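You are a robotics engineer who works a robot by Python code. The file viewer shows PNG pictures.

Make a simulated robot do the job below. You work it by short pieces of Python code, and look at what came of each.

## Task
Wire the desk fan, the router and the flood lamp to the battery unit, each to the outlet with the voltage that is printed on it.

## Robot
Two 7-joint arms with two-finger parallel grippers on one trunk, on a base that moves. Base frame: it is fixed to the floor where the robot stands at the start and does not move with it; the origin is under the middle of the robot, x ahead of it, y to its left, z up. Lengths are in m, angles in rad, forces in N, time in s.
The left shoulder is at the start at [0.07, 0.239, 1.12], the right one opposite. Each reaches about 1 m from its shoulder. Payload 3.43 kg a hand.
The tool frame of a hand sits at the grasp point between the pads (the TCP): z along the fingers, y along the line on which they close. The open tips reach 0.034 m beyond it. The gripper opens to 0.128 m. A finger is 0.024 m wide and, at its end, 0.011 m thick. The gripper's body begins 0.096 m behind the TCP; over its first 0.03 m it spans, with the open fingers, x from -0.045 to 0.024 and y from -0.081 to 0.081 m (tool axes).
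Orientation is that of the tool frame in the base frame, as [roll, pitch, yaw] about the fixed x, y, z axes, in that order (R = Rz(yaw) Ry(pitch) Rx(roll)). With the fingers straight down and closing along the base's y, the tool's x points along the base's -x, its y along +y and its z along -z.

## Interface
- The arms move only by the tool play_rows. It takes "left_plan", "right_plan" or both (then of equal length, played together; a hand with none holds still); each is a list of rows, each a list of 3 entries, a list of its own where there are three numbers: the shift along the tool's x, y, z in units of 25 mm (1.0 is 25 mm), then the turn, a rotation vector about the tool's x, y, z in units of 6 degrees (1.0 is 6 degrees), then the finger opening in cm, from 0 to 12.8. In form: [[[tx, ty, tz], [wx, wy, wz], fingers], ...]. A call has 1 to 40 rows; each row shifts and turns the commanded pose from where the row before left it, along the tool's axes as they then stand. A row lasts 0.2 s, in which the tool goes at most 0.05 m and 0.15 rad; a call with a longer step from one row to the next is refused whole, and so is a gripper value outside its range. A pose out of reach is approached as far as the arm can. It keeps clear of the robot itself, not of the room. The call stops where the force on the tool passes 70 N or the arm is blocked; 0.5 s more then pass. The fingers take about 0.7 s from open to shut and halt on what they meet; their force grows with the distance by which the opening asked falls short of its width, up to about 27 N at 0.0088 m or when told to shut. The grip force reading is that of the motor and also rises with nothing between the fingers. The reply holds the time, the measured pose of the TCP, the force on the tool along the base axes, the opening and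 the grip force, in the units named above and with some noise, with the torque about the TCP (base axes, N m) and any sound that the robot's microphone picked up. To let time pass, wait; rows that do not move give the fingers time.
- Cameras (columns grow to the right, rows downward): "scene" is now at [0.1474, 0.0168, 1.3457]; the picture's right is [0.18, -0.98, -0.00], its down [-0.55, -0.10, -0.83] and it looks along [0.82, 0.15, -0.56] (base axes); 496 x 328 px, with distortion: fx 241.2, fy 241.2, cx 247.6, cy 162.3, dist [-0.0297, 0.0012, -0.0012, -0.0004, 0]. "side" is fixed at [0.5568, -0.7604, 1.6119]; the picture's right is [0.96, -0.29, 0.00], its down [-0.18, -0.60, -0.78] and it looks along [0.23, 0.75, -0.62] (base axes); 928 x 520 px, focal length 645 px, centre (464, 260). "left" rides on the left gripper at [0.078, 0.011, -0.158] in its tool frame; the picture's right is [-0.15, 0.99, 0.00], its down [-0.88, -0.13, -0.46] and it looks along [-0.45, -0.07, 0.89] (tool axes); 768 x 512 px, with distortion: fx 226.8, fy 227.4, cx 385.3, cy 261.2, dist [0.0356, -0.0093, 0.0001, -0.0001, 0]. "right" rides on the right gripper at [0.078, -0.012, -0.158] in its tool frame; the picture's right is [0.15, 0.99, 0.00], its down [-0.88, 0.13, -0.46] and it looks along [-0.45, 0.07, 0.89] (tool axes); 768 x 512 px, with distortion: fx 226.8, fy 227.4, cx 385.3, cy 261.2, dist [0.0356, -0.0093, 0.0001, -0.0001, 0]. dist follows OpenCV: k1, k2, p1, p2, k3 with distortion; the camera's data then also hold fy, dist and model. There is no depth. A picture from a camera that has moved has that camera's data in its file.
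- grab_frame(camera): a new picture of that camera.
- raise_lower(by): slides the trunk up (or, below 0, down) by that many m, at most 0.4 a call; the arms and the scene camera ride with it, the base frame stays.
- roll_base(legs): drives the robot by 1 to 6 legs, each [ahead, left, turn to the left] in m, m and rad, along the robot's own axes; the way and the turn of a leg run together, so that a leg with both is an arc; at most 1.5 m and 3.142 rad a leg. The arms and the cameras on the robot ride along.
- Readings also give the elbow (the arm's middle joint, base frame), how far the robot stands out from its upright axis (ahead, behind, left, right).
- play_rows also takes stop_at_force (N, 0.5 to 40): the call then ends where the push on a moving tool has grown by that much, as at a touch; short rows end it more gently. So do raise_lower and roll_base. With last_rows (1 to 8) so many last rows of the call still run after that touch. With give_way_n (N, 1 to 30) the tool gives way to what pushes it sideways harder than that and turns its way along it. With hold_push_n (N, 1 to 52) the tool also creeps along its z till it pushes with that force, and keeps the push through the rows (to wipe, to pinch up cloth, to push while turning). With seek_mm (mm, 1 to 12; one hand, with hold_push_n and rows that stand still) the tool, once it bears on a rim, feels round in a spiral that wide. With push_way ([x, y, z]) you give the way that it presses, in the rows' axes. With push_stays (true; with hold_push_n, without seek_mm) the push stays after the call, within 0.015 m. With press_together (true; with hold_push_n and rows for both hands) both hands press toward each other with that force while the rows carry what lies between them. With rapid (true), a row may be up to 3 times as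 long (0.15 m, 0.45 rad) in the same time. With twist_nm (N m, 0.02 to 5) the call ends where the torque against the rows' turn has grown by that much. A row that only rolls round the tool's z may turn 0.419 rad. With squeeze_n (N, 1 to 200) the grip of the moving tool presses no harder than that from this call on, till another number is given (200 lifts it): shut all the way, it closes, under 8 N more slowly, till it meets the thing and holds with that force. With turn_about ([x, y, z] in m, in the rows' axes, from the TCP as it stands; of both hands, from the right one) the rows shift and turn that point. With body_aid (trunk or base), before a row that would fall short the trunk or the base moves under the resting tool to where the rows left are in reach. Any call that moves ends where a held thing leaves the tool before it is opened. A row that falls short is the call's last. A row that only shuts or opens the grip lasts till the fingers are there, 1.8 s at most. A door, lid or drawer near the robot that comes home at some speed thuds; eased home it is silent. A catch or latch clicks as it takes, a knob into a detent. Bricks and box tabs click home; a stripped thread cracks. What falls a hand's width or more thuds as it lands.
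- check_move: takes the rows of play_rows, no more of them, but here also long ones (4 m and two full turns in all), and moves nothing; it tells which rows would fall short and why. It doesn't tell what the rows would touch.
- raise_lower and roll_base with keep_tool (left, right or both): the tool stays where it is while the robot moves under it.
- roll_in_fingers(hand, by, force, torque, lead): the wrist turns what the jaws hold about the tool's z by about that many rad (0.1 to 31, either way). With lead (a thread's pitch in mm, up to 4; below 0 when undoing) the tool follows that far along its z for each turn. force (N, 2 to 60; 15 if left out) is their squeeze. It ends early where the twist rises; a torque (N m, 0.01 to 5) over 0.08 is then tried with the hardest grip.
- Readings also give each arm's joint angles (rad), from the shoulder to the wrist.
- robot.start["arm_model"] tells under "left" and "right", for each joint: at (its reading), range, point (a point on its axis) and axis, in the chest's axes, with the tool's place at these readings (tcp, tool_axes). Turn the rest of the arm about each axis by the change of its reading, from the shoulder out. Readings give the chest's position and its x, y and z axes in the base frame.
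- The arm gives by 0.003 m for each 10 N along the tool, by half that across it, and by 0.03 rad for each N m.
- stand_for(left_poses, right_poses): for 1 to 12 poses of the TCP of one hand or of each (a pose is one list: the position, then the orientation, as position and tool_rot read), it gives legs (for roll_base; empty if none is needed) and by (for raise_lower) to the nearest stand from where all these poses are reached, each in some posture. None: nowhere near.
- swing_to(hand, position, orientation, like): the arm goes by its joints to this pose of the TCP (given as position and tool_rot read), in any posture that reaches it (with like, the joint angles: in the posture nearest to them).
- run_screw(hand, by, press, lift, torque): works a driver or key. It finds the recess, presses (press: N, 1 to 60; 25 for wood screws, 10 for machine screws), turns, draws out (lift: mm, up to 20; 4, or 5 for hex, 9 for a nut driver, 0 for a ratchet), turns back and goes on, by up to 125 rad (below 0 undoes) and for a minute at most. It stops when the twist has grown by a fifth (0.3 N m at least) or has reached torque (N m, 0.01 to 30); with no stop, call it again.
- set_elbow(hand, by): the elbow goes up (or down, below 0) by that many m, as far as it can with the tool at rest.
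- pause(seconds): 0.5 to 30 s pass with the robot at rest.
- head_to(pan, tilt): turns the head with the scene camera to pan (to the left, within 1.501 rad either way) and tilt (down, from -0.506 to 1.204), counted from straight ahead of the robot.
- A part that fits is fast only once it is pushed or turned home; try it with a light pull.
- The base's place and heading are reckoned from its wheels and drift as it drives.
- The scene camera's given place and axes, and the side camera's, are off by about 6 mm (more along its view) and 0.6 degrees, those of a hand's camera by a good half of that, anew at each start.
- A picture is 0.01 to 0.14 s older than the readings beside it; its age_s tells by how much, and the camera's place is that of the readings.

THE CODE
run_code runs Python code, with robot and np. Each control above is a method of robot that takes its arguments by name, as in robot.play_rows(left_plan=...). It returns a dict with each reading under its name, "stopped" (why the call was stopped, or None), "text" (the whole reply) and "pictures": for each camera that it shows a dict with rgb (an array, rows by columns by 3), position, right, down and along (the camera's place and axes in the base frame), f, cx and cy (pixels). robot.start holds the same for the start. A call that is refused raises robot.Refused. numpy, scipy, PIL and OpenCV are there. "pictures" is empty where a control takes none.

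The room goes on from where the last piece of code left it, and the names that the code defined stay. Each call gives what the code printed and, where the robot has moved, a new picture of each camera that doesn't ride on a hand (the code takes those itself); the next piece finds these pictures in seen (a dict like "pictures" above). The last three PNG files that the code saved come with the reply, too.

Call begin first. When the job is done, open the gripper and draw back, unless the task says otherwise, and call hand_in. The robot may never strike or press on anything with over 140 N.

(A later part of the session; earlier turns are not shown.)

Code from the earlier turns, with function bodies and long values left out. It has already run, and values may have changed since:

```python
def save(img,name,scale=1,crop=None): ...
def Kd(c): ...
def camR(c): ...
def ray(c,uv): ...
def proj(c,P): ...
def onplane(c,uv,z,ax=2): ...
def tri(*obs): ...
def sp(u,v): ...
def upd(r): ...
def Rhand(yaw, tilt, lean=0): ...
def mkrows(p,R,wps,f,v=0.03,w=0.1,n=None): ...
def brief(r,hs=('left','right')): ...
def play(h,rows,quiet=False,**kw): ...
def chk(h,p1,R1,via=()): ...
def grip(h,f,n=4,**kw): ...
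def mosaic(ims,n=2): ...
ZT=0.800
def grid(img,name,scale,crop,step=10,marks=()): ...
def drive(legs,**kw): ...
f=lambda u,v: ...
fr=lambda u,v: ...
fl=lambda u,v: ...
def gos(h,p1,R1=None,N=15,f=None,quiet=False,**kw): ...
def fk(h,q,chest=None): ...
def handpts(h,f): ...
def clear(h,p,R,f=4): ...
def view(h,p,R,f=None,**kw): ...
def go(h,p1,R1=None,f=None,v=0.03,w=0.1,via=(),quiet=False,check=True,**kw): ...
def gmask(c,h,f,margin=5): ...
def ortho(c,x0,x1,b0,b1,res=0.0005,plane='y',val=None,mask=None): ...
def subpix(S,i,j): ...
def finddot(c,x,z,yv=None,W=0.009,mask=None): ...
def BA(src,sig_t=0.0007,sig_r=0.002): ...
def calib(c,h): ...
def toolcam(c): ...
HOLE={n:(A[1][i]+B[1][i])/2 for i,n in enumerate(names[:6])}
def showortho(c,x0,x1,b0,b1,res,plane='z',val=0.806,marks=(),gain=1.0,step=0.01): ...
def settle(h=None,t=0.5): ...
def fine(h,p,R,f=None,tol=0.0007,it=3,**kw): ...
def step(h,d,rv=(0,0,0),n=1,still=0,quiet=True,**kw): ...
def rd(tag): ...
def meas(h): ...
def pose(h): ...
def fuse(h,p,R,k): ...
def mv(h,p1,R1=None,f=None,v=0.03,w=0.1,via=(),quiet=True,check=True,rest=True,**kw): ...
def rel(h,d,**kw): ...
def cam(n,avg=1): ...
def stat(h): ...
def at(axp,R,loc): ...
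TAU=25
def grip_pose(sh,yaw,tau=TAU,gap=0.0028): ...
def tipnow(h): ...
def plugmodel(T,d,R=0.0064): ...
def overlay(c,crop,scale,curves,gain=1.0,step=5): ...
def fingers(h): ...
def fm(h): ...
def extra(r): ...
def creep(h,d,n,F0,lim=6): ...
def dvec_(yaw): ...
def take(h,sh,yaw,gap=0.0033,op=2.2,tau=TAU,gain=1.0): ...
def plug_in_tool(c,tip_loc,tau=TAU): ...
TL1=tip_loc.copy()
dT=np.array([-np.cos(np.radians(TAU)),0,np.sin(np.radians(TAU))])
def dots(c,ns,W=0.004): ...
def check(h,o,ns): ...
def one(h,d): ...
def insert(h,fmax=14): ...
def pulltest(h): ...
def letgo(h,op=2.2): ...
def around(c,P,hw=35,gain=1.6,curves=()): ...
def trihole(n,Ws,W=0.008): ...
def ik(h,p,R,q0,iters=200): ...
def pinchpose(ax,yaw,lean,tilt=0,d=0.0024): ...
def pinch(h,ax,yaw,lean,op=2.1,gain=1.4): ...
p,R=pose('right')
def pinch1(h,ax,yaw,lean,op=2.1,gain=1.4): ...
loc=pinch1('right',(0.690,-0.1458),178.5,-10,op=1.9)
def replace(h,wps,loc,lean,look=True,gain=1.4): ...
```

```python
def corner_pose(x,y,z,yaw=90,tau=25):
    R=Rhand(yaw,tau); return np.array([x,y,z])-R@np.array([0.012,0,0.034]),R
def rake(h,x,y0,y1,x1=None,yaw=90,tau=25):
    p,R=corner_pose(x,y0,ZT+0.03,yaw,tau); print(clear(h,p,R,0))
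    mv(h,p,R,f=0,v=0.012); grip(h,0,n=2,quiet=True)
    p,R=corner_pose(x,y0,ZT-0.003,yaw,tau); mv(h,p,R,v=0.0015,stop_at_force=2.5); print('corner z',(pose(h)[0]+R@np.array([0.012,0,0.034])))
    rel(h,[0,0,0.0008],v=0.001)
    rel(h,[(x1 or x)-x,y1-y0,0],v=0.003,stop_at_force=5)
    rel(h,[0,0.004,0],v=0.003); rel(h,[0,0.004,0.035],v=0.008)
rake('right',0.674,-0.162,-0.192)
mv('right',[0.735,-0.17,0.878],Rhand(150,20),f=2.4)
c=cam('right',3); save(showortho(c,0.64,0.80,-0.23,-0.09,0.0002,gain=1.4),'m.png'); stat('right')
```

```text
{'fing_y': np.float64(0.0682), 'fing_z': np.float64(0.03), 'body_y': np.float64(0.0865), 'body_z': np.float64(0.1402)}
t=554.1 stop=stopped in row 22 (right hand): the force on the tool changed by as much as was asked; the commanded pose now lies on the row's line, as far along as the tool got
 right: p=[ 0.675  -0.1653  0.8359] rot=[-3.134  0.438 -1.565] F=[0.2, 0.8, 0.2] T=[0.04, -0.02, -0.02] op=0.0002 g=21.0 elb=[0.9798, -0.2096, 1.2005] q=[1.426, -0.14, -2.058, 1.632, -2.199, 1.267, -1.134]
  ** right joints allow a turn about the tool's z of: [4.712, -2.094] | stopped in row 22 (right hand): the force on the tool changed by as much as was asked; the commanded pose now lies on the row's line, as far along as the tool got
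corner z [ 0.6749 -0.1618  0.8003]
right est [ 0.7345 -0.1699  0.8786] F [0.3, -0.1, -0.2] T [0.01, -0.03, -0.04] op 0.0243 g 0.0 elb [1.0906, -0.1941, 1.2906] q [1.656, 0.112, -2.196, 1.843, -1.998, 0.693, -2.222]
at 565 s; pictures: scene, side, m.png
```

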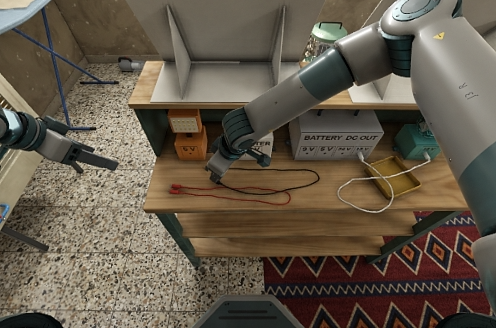

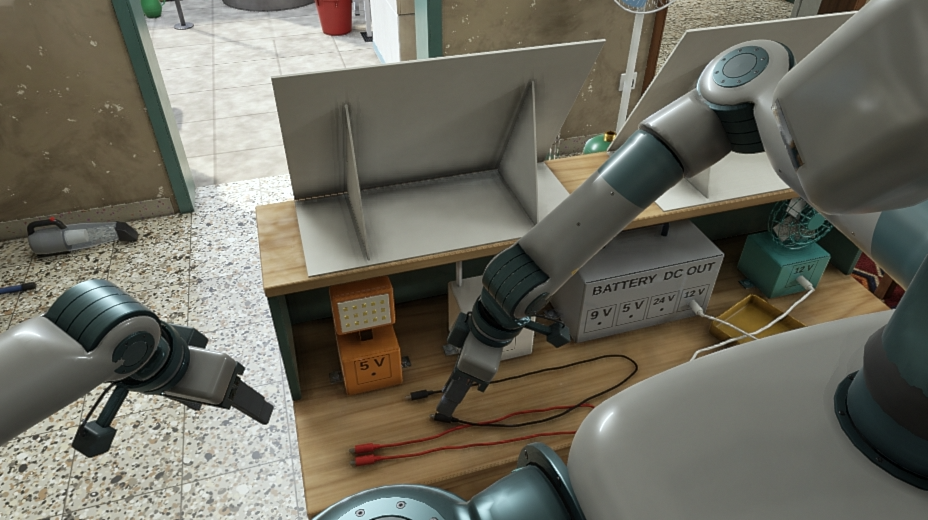

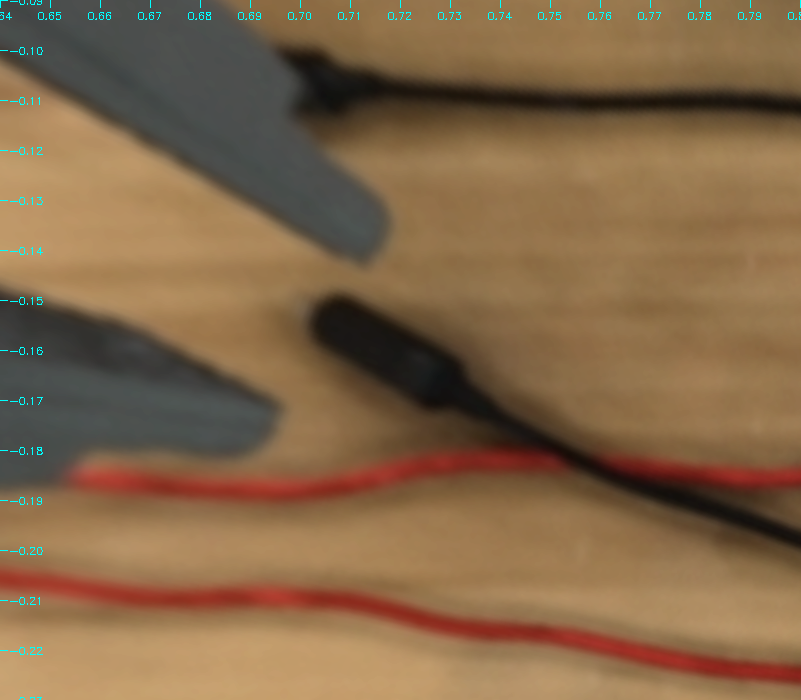

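```python
take('right',(0.7068,-0.1538),152,op=1.9,gain=1.5)
```

```text
{'fing_y': np.float64(0.0652), 'fing_z': np.float64(0.0), 'body_y': np.float64(0.016), 'body_z': np.float64(0.1102)}
t=571.2 stop=stopped in row 17 (right hand): the force on the tool changed by as much as was asked; the commanded pose now lies on the row's line, as far along as the tool got
 right: p=[ 0.7335 -0.1678  0.8408] rot=[ 3.141  0.436 -0.489] F=[-0.7, -0.2, 0.2] T=[-0.02, -0.01, 0.03] op=0.019 g=0.0 elb=[1.1043, -0.1935, 1.248] q=[1.559, 0.138, -2.217, 1.813, -2.21, 0.632, -2.164]
  ** right joints allow a turn about the tool's z of: [6.283, -1.396] | stopped in row 17 (right hand): the force on the tool changed by as much as was asked; the commanded pose now lies on the row's line, as far along as the tool got
right est [ 0.7328 -0.1675  0.8402] F [0.8, -0.2, 0.1] T [-0.02, -0.01, -0.03] op 0.019 g 0.0 elb [1.1043, -0.1935, 1.248] q [1.557, 0.138, -2.217, 1.813, -2.211, 0.632, -2.164]
aim [ 0.732  -0.1672  0.8359]
at 572 s; pictures: scene, side, m.png
```

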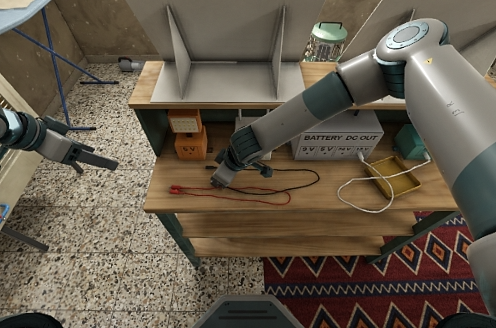

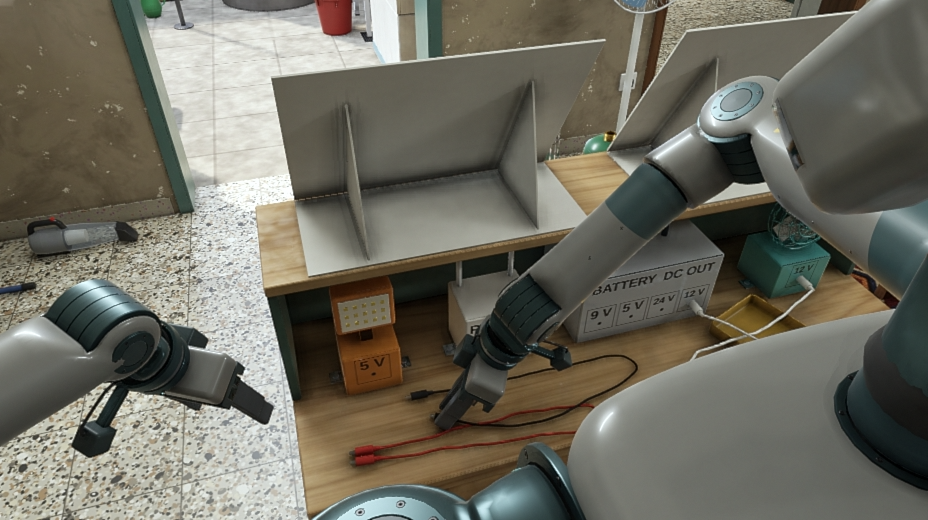

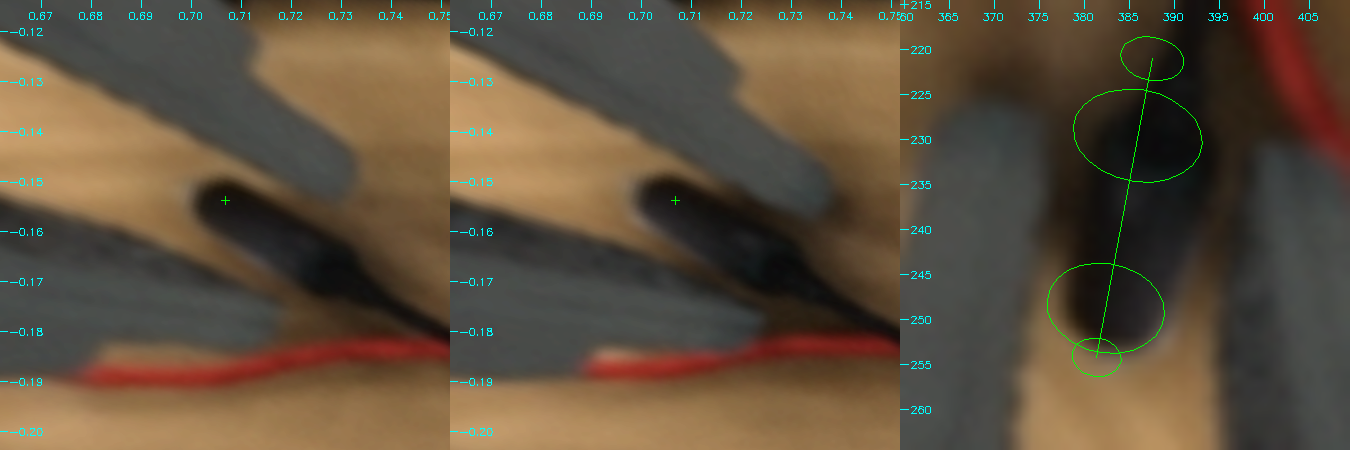

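```python
rel('right',[0,0,0.001],v=0.001)
grip('right',1.55,n=3)
rel('right',np.array([0.469,0.883,0])*0.003,v=0.001)
p,R=pose('right'); mv('right',p+0.009*R[:,2],v=0.001,stop_at_force=2.5); stat('right')
c=cam('right',3)
save(np.hstack([showortho(c,0.67,0.77,-0.21,-0.11,0.0002,gain=1.5)[:500,:500],overlay(c,(360,215,410,265),10,plug_in_tool(c,TL1+0.001*dT),1.8)]),'m.png')
```

```text
t=574.0 stop=None
 right: p=[ 0.7325 -0.1675  0.8412] rot=[-3.141  0.436 -0.487] F=[0.2, -0.8, -0.4] T=[0.0, 0.03, 0.04] op=0.0149 g=0.1 elb=[1.1046, -0.1959, 1.2539] q=[1.559, 0.138, -2.215, 1.815, -2.213, 0.635, -2.162]
  ** right joints allow a turn about the tool's z of: [6.283, -1.396]
t=577.5 stop=stopped in row 7 (right hand): the force on the tool changed by as much as was asked; the commanded pose now lies on the row's line, as far along as the tool got
 right: p=[ 0.7331 -0.1652  0.8358] rot=[-3.139  0.434 -0.488] F=[0.5, 0.0, 0.5] T=[-0.01, -0.02, -0.03] op=0.0149 g=0.0 elb=[1.1045, -0.1923, 1.2479] q=[1.553, 0.136, -2.22, 1.799, -2.206, 0.625, -2.175]
  ** right joints allow a turn about the tool's z of: [6.283, -1.396] | stopped in row 7 (right hand): the force on the tool changed by as much as was asked; the commanded pose now lies on the row's line, as far along as the tool got
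right est [ 0.7335 -0.1646  0.836 ] F [-0.3, 0.7, 0.3] T [-0.03, 0.01, -0.02] op 0.0149 g 0.1 elb [1.1045, -0.1923, 1.2479] q [1.553, 0.136, -2.22, 1.799, -2.208, 0.625, -2.175]
at 578 s; pictures: scene, side, m.png
```

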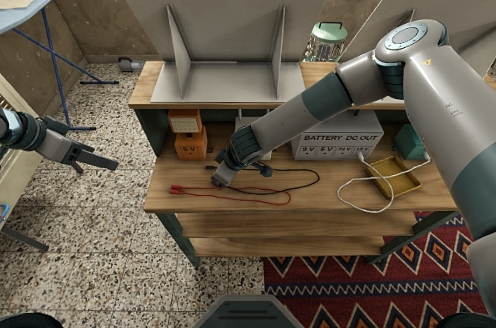

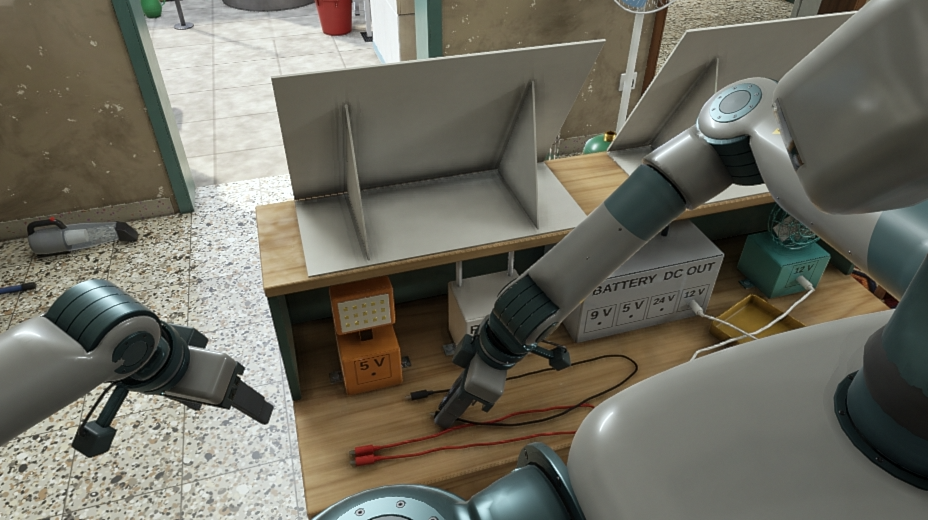

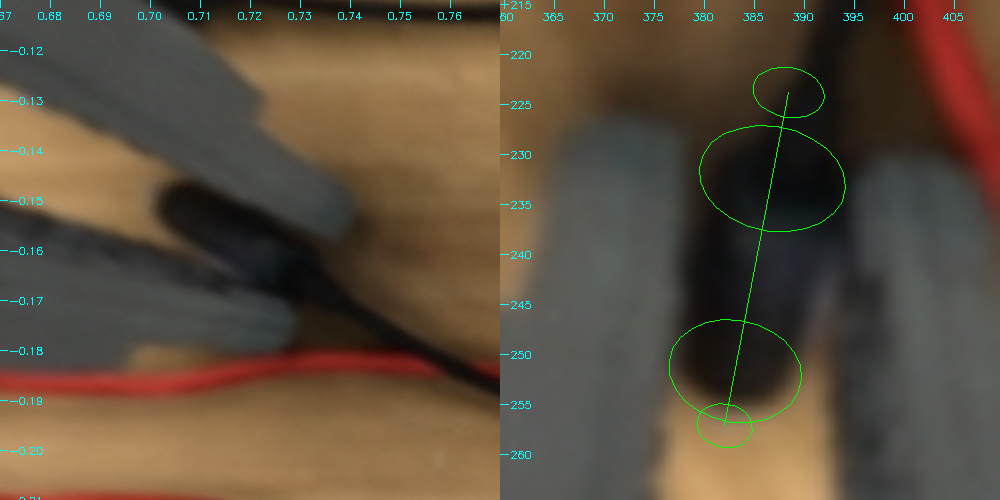

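```python
def close_lift(h,back,yaw,lift=0.04):
    if back:
        rel(h,-dvec_(yaw)*back+[0,0,0.0008],v=0.002)
        rel(h,[0,0,-0.003],v=0.0007,stop_at_force=2.5)
    grip(h,0,n=5); c0=cam(h,3)
    rel(h,[0,0,lift],v=0.008); stat(h); c1=cam(h,3)
    save(np.hstack([overlay(c0,(360,212,410,272),12,[],1.8),overlay(c1,(360,212,410,272),12,plug_in_tool(c1,TL1+0.001*dT),1.8)]),'m.png')
close_lift('right',0.0015,152)
```

```text
t=580.7 stop=stopped in row 5 (right hand): the force on the tool changed by as much as was asked; the commanded pose now lies on the row's line, as far along as the tool got
 right: p=[ 0.735  -0.1649  0.8354] rot=[-3.139  0.436 -0.489] F=[-1.0, 0.6, -0.4] T=[0.04, -0.01, -0.01] op=0.0149 g=0.0 elb=[1.1048, -0.1971, 1.2477] q=[1.553, 0.14, -2.22, 1.803, -2.21, 0.627, -2.173]
  ** right joints allow a turn about the tool's z of: [6.283, -1.396] | stopped in row 5 (right hand): the force on the tool changed by as much as was asked; the commanded pose now lies on the row's line, as far along as the tool got
t=582.5 stop=None
 right: p=[ 0.7345 -0.1642  0.835 ] rot=[-3.138  0.436 -0.487] F=[-0.7, -0.2, -0.9] T=[-0.02, 0.02, 0.02] op=0.0116 g=27.2 elb=[1.1026, -0.1958, 1.2479] q=[1.552, 0.138, -2.218, 1.803, -2.213, 0.63, -2.171]
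  ** right joints allow a turn about the tool's z of: [6.283, -1.396]
right est [ 0.7338 -0.1638  0.8756] F [-1.0, -0.4, -0.5] T [-0.02, 0.0, -0.03] op 0.0117 g 26.8 elb [1.1097, -0.1936, 1.2823] q [1.628, 0.152, -2.197, 1.862, -2.143, 0.646, -2.185]
at 585 s; pictures: scene, side, m.png
```

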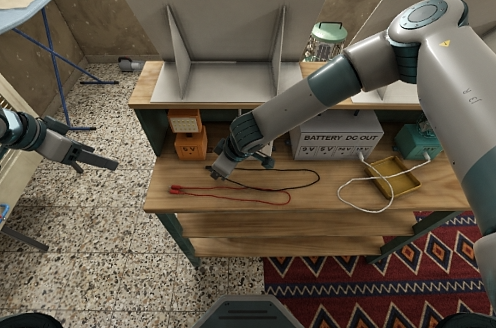

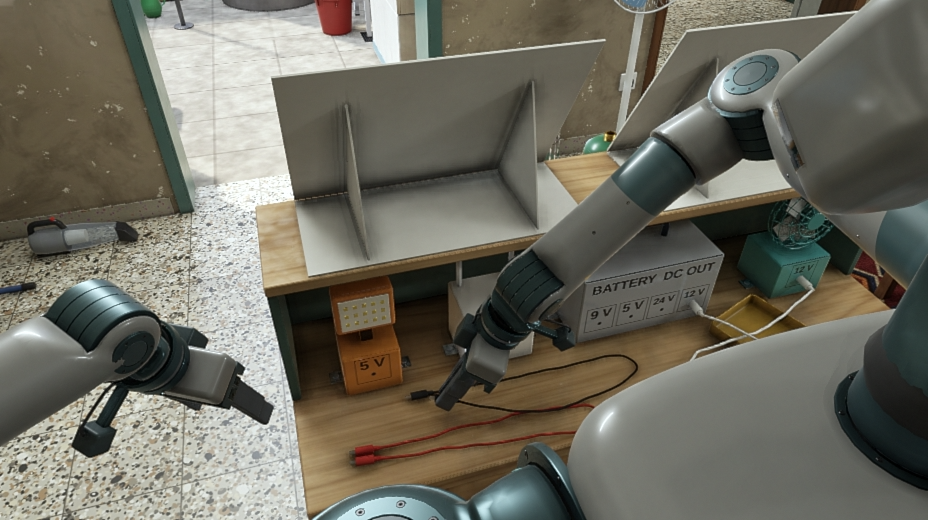

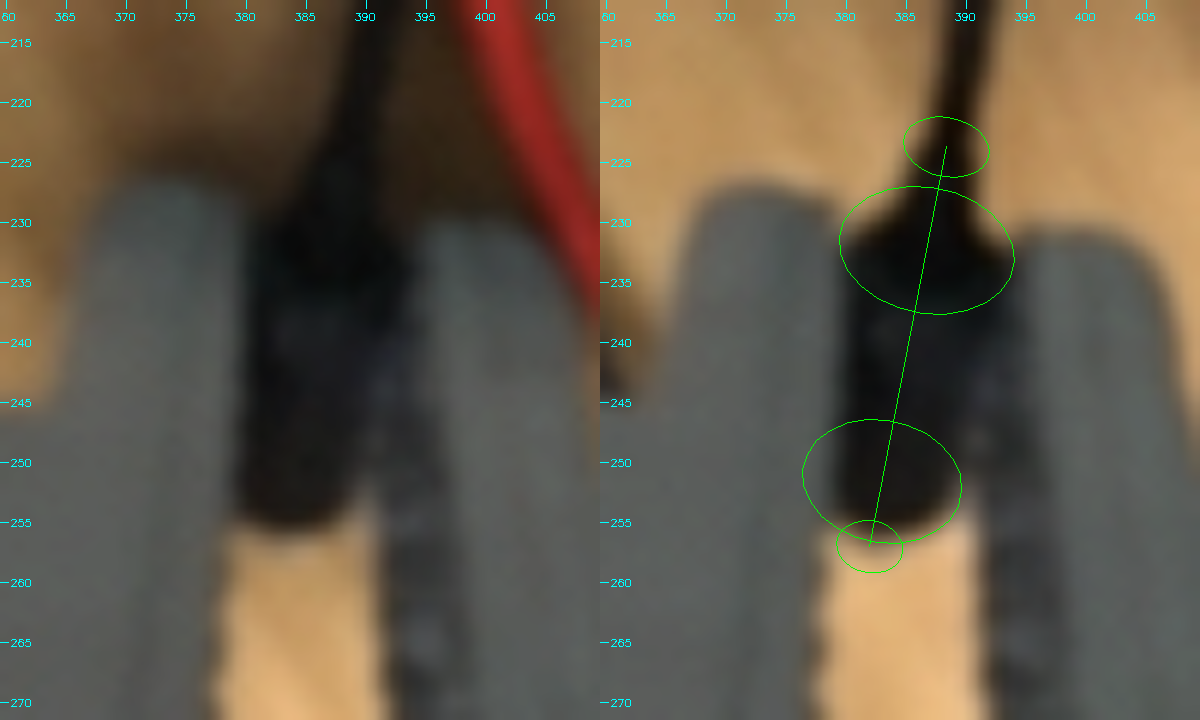

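```python
tip_loc=TL1+0.0015*dT+np.array([0,0.0005,0]); H=HOLE['b9']; Ri=Rhand(90.45,TAU); dirI=dvec_(90.45)
ims=[]
for p,yw in (([0.82,-0.17,0.89],130),([0.92,-0.17,0.89],105),([1.02,-0.16,0.89],90.45)):
    mv('right',p,Rhand(yw,TAU),v=0.01)
    ims.append(grid(cam('scene')['rgb'],None,3,(130,110,430,240)))
mv('left',[0.83,-0.18,0.90],Rhand(20,35),f=12.8,via=[([0.55,-0.2,0.98],Rhand(35,30))]); stat('left')
mv('right',H+[0,-0.02,0.003]-Ri@tip_loc,Ri,v=0.008)
mv('right',H+[0,-0.006,0]-Ri@tip_loc,Ri,v=0.004); stat('right')
ims.append(grid(cam('scene')['rgb'],None,3,(130,110,430,240)))
save(mosaic(ims),'c.png')
check('right','left',['rout','b9','b5','b24'])
```

```text
dev mm [-0.08   -1.5713  2.9006]
left est [ 0.83   -0.1808  0.9015] F [-0.6, 0.9, 0.6] T [0.02, 0.0, -0.01] op 0.1279 g 0.0 elb [0.3804, -0.2745, 1.1195] q [1.143, 0.588, -1.573, 2.065, 0.958, -0.953, 0.332]
right est [ 1.0216 -0.1139  0.8696] F [-0.3, -0.2, 0.4] T [-0.01, 0.01, -0.01] op 0.0117 g 27.0 elb [1.317, -0.2724, 1.2475] q [1.548, 0.677, -2.135, 2.053, -2.372, 1.07, -1.452]
right {'rout': array([0.55, 0.  , 0.98]), 'b5': array([-0.7 ,  0.  ,  0.01]), 'b24': array([-0.84,  0.  , -0.2 ])}
left {'b9': array([ 1.68,  0.  , -1.83])}
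at 602 s; pictures: scene, side, c.png, m.png
```

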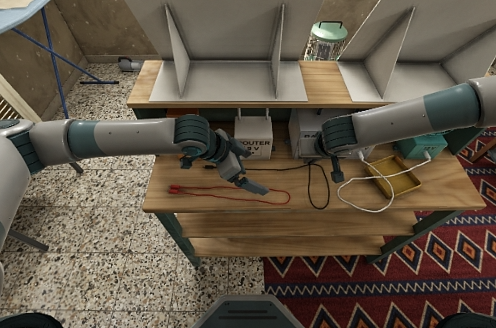

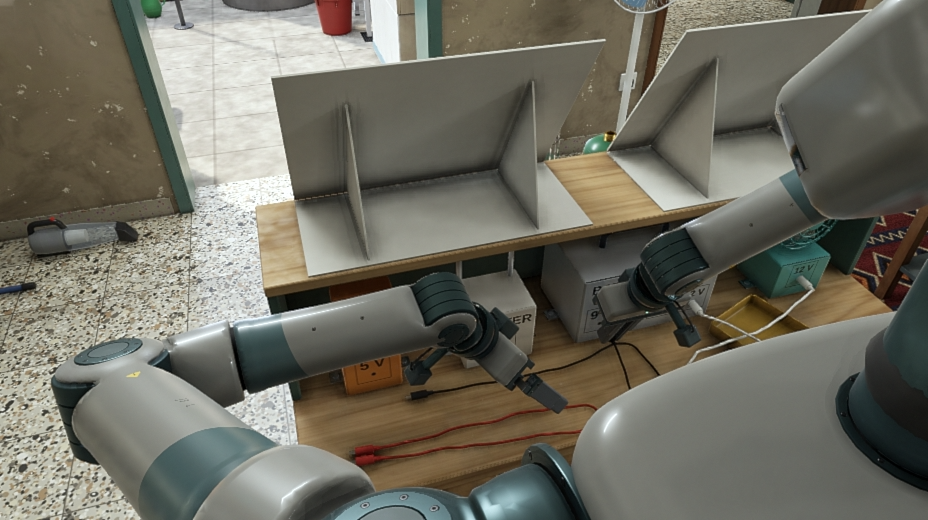

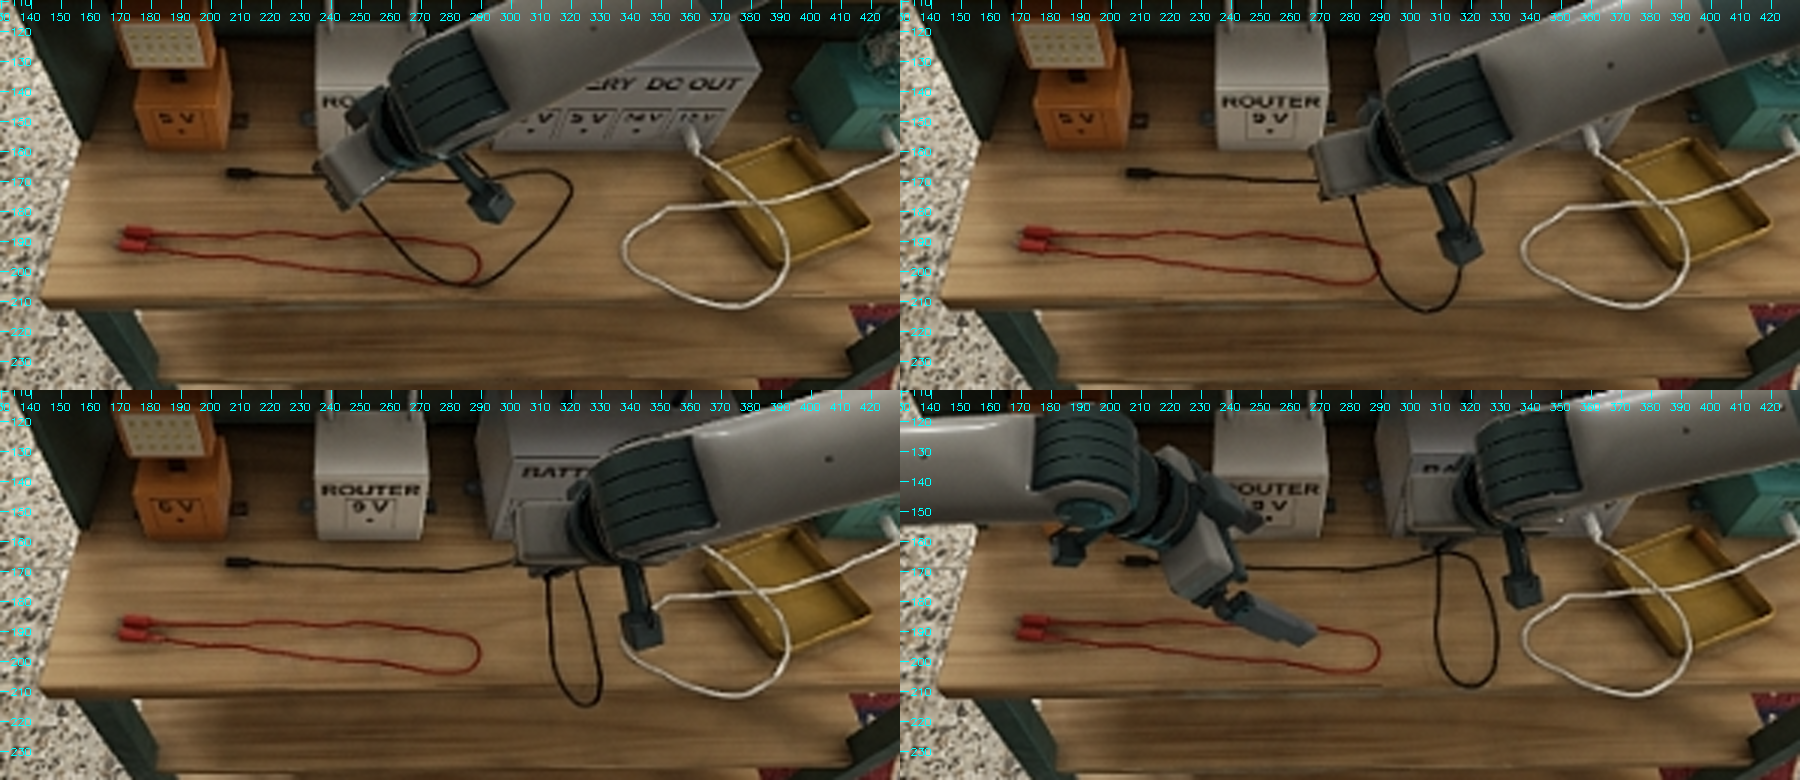

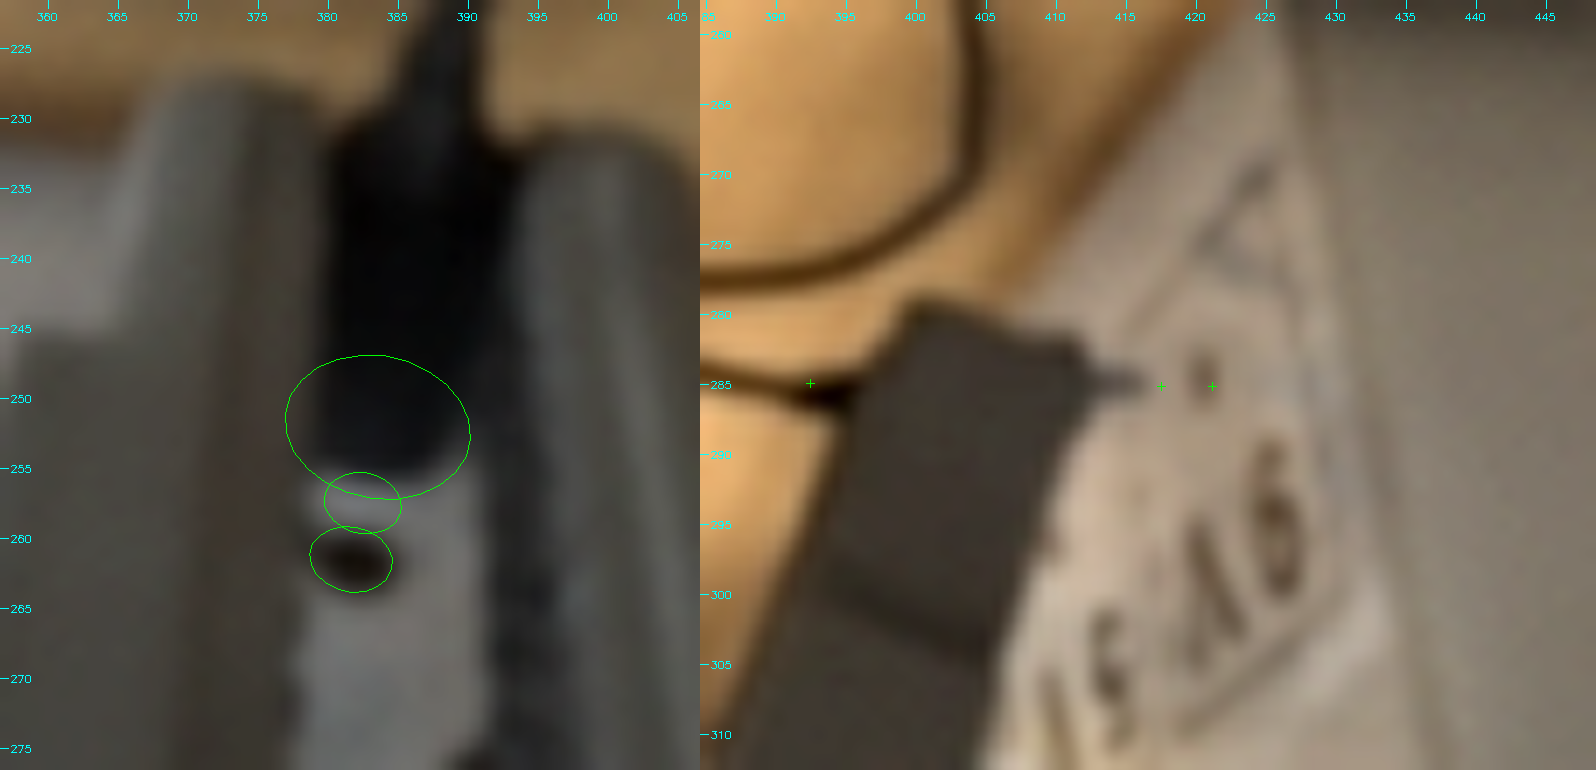

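```python
tip_loc=tip_loc+pose('right')[1].T@np.array([0.0003,0,0.0011])
Ri2=Rhand(90.45,26.3)
mv('right',H+[0,-0.003,0]-Ri2@tip_loc,Ri2,v=0.002)
check('right','left',['rout','b9','b5','b24'])
res=insert('right'); print(res)
if res=='home': pulltest('right')
```

```text
right {'rout': array([-0.75,  0.  ,  0.96]), 'b5': array([-0.98,  0.  , -0.04]), 'b24': array([-0.89,  0.  , -0.31])}
left {'b9': array([ 2.79,  0.  , -2.14])}
cmd [ 0.1 -2.1  0.1] depth -2.5 F [ 0.5 -0.5  0.6] T [0.0, 0.01, 0.04] []
cmd [ 0.1 -1.1  0.1] depth -1.5 F [-1.  -0.5  0.7] T [-0.04, 0.03, 0.02] []
cmd [ 0.1 -0.1  0.1] depth -0.4 F [0.8 0.5 0.4] T [0.03, 0.0, 0.02] []
cmd [0.1 0.9 0.1] depth -0.4 F [ 0.2  0.  -0.4] T [-0.01, 0.0, 0.04] []
cmd [0.1 1.9 0.1] depth -0.8 F [-0.1 -1.2  1.6] T [0.04, 0.02, 0.01] []
cmd [0.1 2.9 0.1] depth 1.0 F [-1.1 -2.6  3.4] T [0.07, -0.01, 0.04] []
cmd [0.1 3.9 0.3] depth 1.5 F [-2.  -2.   3.3] T [0.02, 0.04, 0.07] []
cmd [0.1 4.9 0.5] depth 2.7 F [-2.4 -5.5  1.8] T [-0.08, 0.07, 0.07] []
cmd [-0.1  5.9  0.5] depth 3.1 F [-1.5 -5.4  2.6] T [-0.03, 0.1, 0.06] []
cmd [-0.2  6.9  0.7] depth 3.3 F [ 0.7 -5.3  2.9] T [-0.05, 0.01, -0.01] []
cmd [-0.2  7.9  0.9] depth 4.0 F [-2.4 -7.9  3.5] T [-0.11, 0.04, 0.06] []
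cmd [-0.4  8.9  1.1] depth 4.6 F [-2.9 -8.3  2.5] T [-0.19, 0.11, 0.08] []
cmd [-0.6  9.9  1.3] depth 5.0 F [ -0.1 -10.1   2.4] T [-0.21, 0.02, 0.04] []
cmd [-0.6 10.9  1.5] depth 7.2 F [-0.8 -7.1  0.7] T [-0.16, 0.03, 0.04] []
cmd [-0.6 11.9  1.5] depth 7.9 F [-2.4 -7.4  1.7] T [-0.19, 0.08, 0.02] []
cmd [-0.8 12.9  1.5] depth 7.8 F [-0.5 -8.  -0.8] T [-0.23, 0.04, 0.02] ['heard: snap']
cmd [-0.8 13.9  1.5] depth 10.0 F [-0.9 -8.3 -0.5] T [-0.27, 0.04, 0.02] []
cmd [-0.8 14.9  1.5] depth 9.7 F [ -1.8 -10.8  -0.6] T [-0.28, 0.1, 0.04] []
cmd [-0.8 15.9  1.5] depth 9.8 F [ -1.7 -15.    2.4] T [-0.28, 0.04, 0.02] []
home
cmd [-0.8 13.9  1.5] depth 9.7 F [-1.9 -8.2 -1.3] T [-0.24, 0.06, 0.01] []
cmd [-0.8 11.9  1.5] depth 9.3 F [-2.7 -5.5 -1.8] T [-0.16, 0.09, 0.05] []
cmd [-0.8  9.9  1.5] depth 9.8 F [-1.9 -2.  -1.6] T [-0.12, 0.07, 0.08] []
cmd [-0.8  9.1  1.5] depth 8.8 F [-0.3  2.1 -2.8] T [-0.01, 0.06, 0.03] []
cmd [-0.8  8.3  1.5] depth 8.8 F [-0.1  3.3 -1.6] T [-0.02, 0.02, 0.02] []
cmd [-0.8 11.8  1.5] depth 9.7 F [-0.9 -3.7 -0.8] T [-0.11, 0.03, 0.04] []
cmd [-0.8 12.8  1.5] depth 9.7 F [-2.5 -6.4 -1.5] T [-0.18, 0.02, 0.04] []
cmd [-0.8  9.8  1.5] depth 9.6 F [ 0.1 -2.8 -2.8] T [-0.17, 0.06, 0.0] []
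at 636 s; pictures: scene, side, m.png
```

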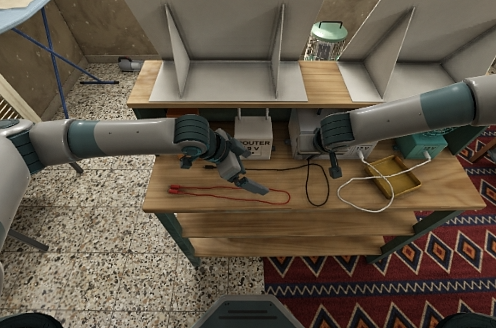

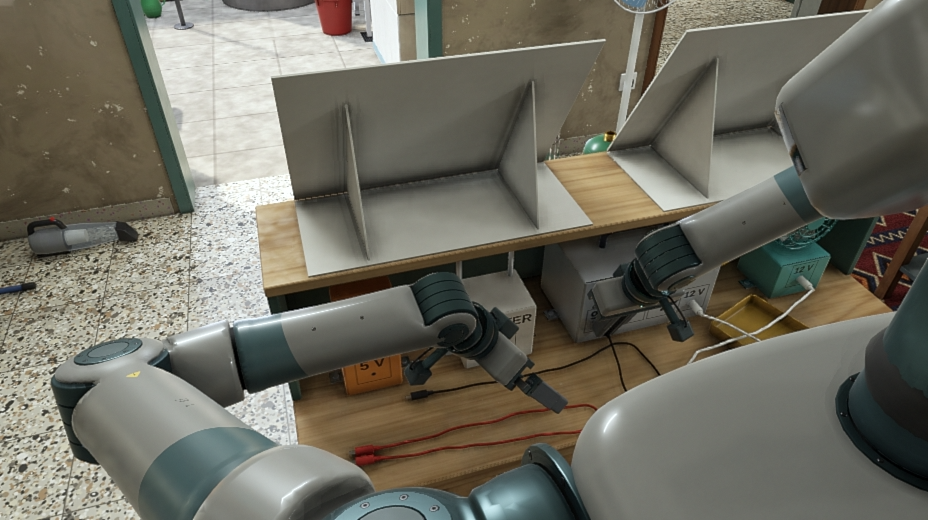

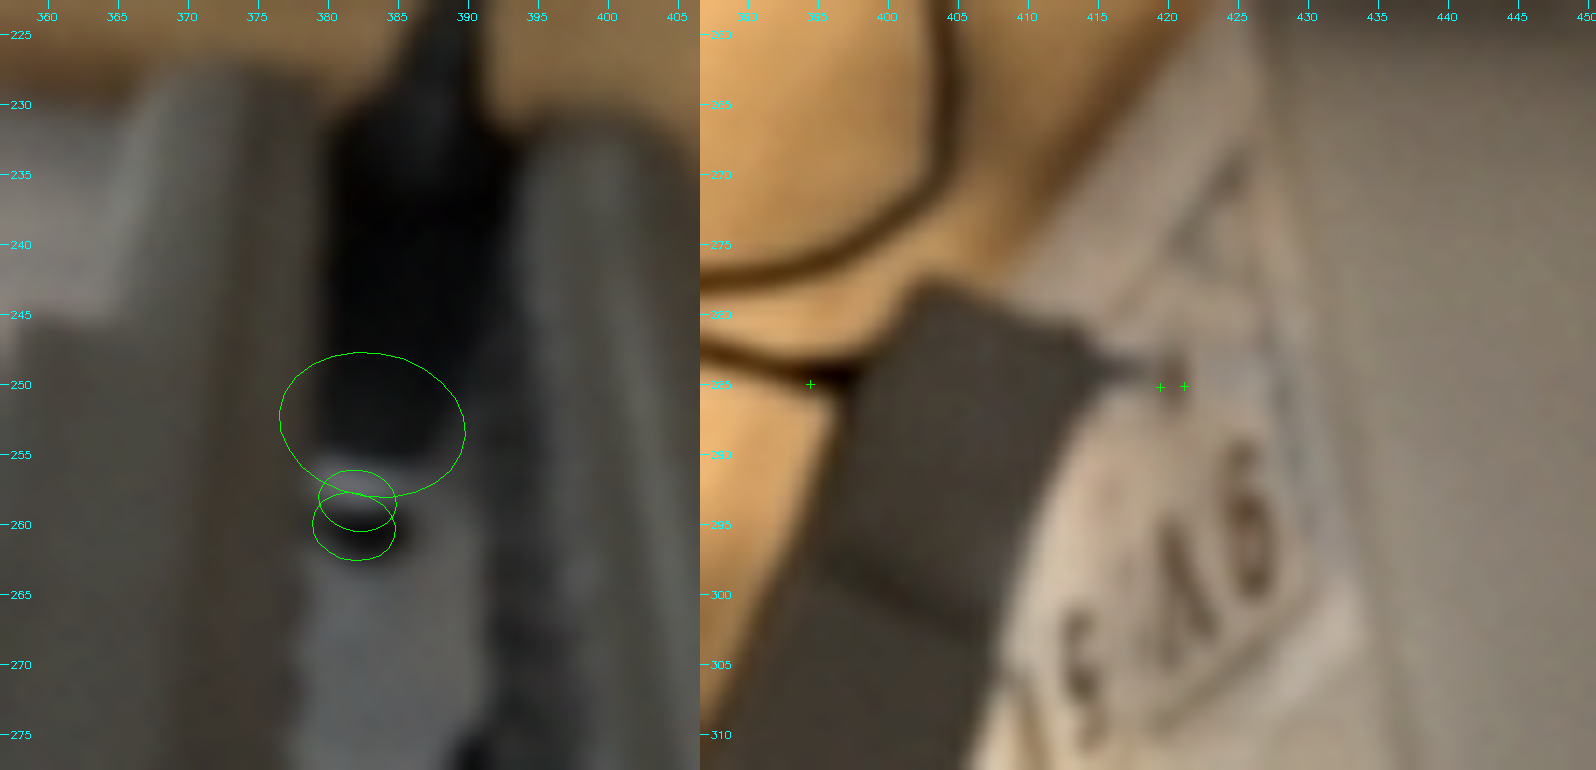

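```python
letgo('right')
mv('right',[1.025,-0.16,0.90],Rhand(90,25),f=8)
c1=cam('right',4); cl=cam('left',4)
save(np.hstack([around(c1,H),around(cl,H,gain=2.0,curves=plugmodel(H+[0,0.0085,0],dirI)[1:3])]),'m.png')
mv('left',[0.44,-0.21,0.99],Rhand(45,25),via=[([0.75,-0.2,0.96],Rhand(25,30))])
mv('right',[0.72,-0.20,0.95],Rhand(90,15),f=10,via=[([0.95,-0.18,0.95],Rhand(90,20))])
c=cam('right',3); save(showortho(c,0.52,1.10,-0.28,-0.03,0.0004,step=0.02,gain=1.3),'r.png')
```

```text
cmd [-0.7 10.3  1.5] depth 9.5 F [-1.2 -1.9 -2.5] T [-0.15, -0.01, 0.0] []
t=638.5 stop=None
 right: p=[ 1.0217 -0.0985  0.87  ] rot=[-3.138  0.46  -1.562] F=[-0.9, 0.8, -0.1] T=[-0.03, 0.01, -0.02] op=0.0217 g=0.0 elb=[1.3131, -0.2693, 1.244] q=[1.539, 0.667, -2.122, 2.016, -2.388, 1.059, -1.464]
  ** right joints allow a turn about the tool's z of: [5.585, -1.92]
right est [ 1.0213 -0.1152  0.9003] F [0.4, -0.3, -0.8] T [-0.03, -0.03, 0.0] op 0.0217 g 0.1 elb [1.3201, -0.2764, 1.2672] q [1.576, 0.695, -2.117, 2.096, -2.374, 1.105, -1.447]
  dev mm [-4.6662  1.6589 -1.5118]
at 649 s; pictures: scene, side, m.png, r.png
```

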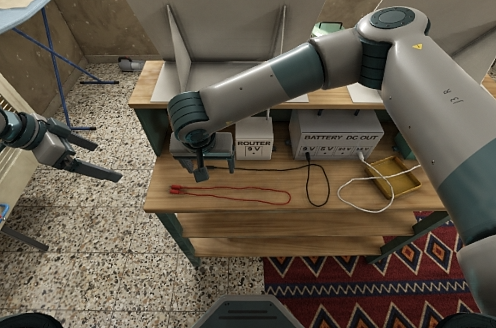

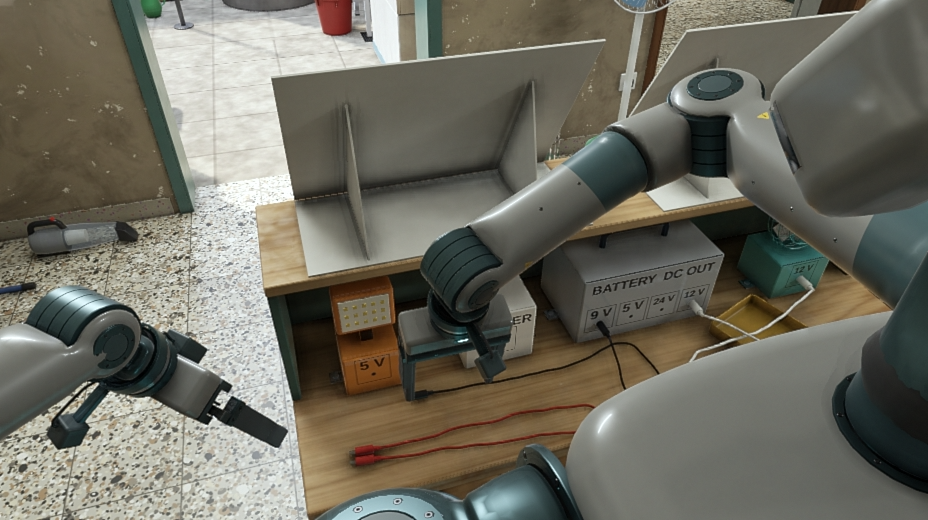

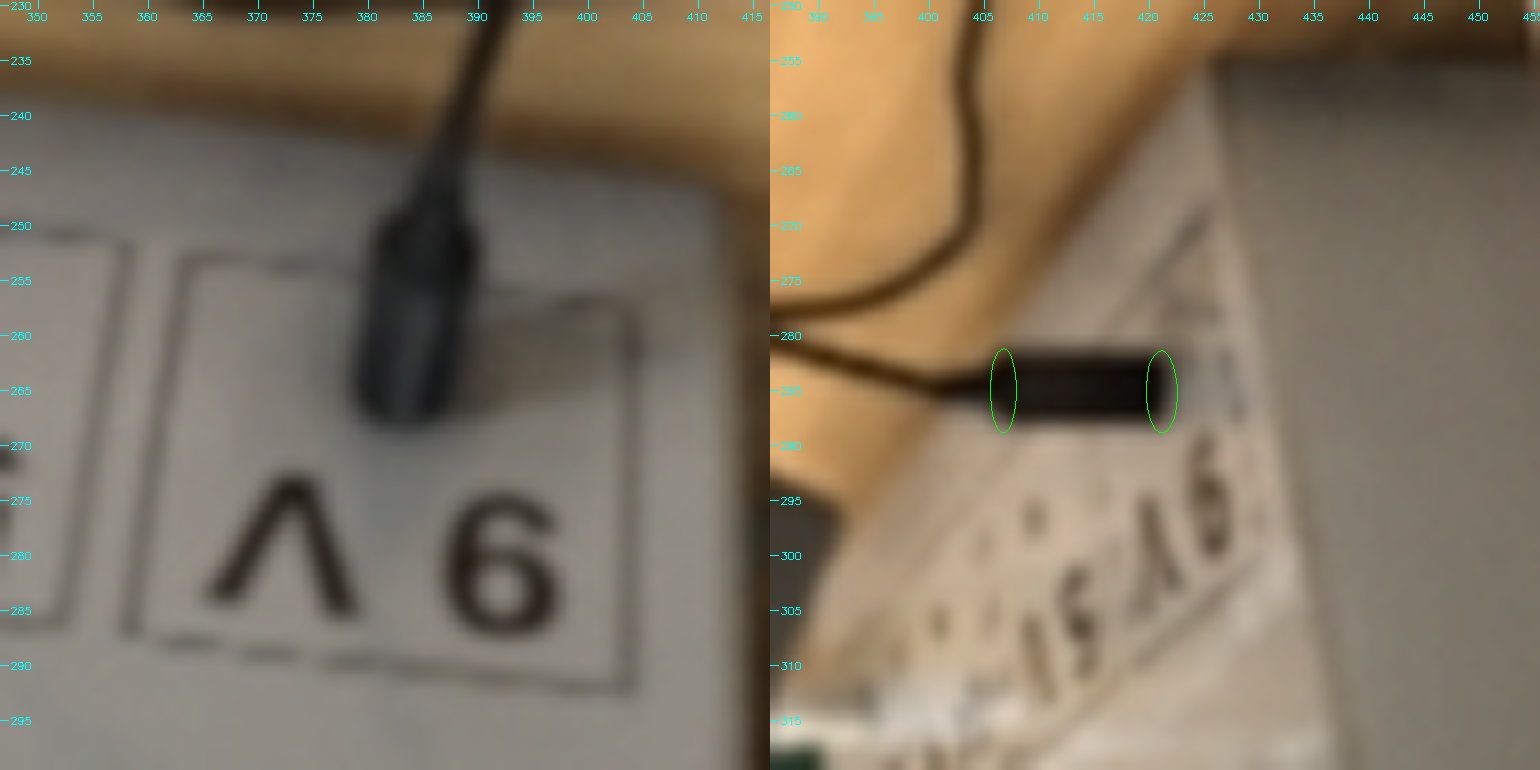

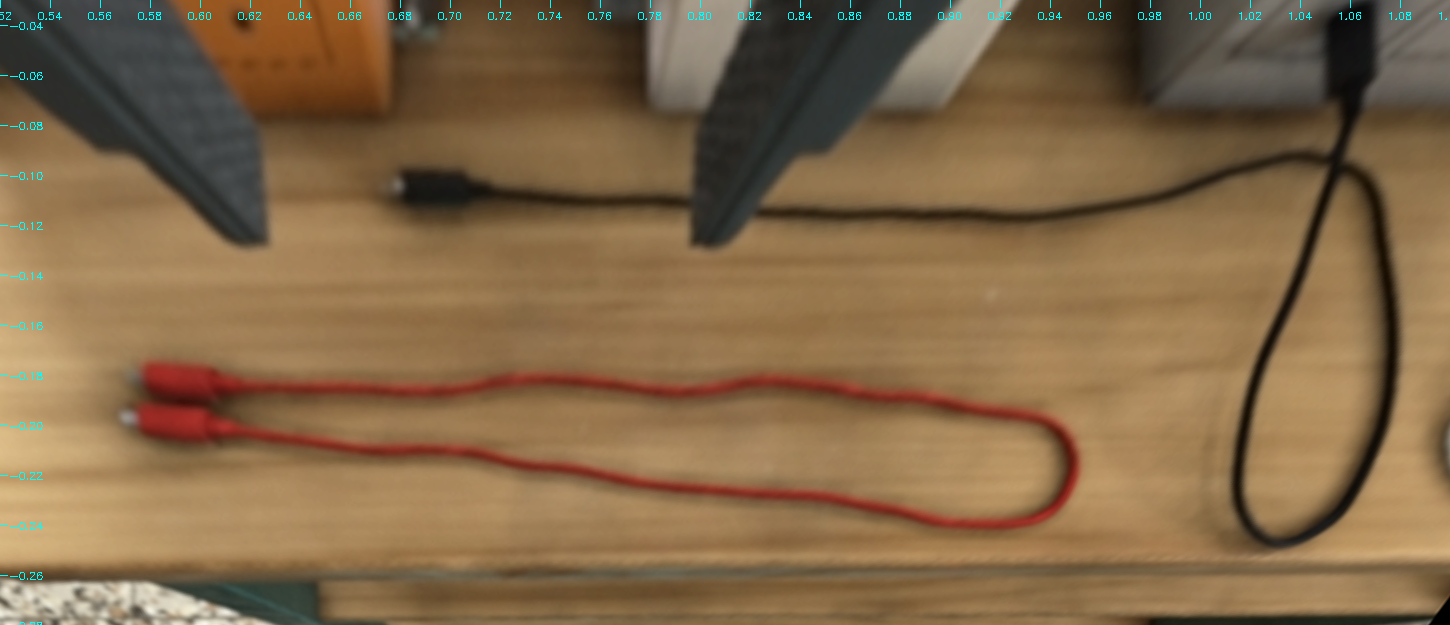

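```python
rake('right',0.73,-0.097,-0.154)
mv('right',[0.725,-0.165,0.88],Rhand(145,20),f=3.0)
c=cam('right',3); save(showortho(c,0.64,0.80,-0.21,-0.07,0.0002,gain=1.4),'m.png'); stat('right')
```

```text
{'fing_y': np.float64(0.0032), 'fing_z': np.float64(0.03), 'body_y': np.float64(0.0215), 'body_z': np.float64(0.1402)}
t=658.3 stop=stopped in row 23 (right hand): the force on the tool changed by as much as was asked; the commanded pose now lies on the row's line, as far along as the tool got
 right: p=[ 0.7307 -0.1006  0.8366] rot=[-3.139  0.443 -1.572] F=[-0.1, 0.7, 0.6] T=[0.01, -0.04, 0.0] op=0.0002 g=19.0 elb=[1.0471, -0.2011, 1.1972] q=[1.419, 0.007, -2.023, 1.593, -2.22, 1.199, -1.292]
  ** right joints allow a turn about the tool's z of: [4.887, -2.094] | stopped in row 23 (right hand): the force on the tool changed by as much as was asked; the commanded pose now lies on the row's line, as far along as the tool got
corner z [ 0.7304 -0.0965  0.8005]
right est [ 0.7243 -0.1651  0.8802] F [-0.4, 0.4, 0.1] T [-0.02, 0.01, 0.01] op 0.0301 g 0.0 elb [1.0946, -0.1936, 1.27] q [1.6, 0.117, -2.112, 1.822, -2.014, 0.803, -2.176]
at 671 s; pictures: scene, side, m.png
```

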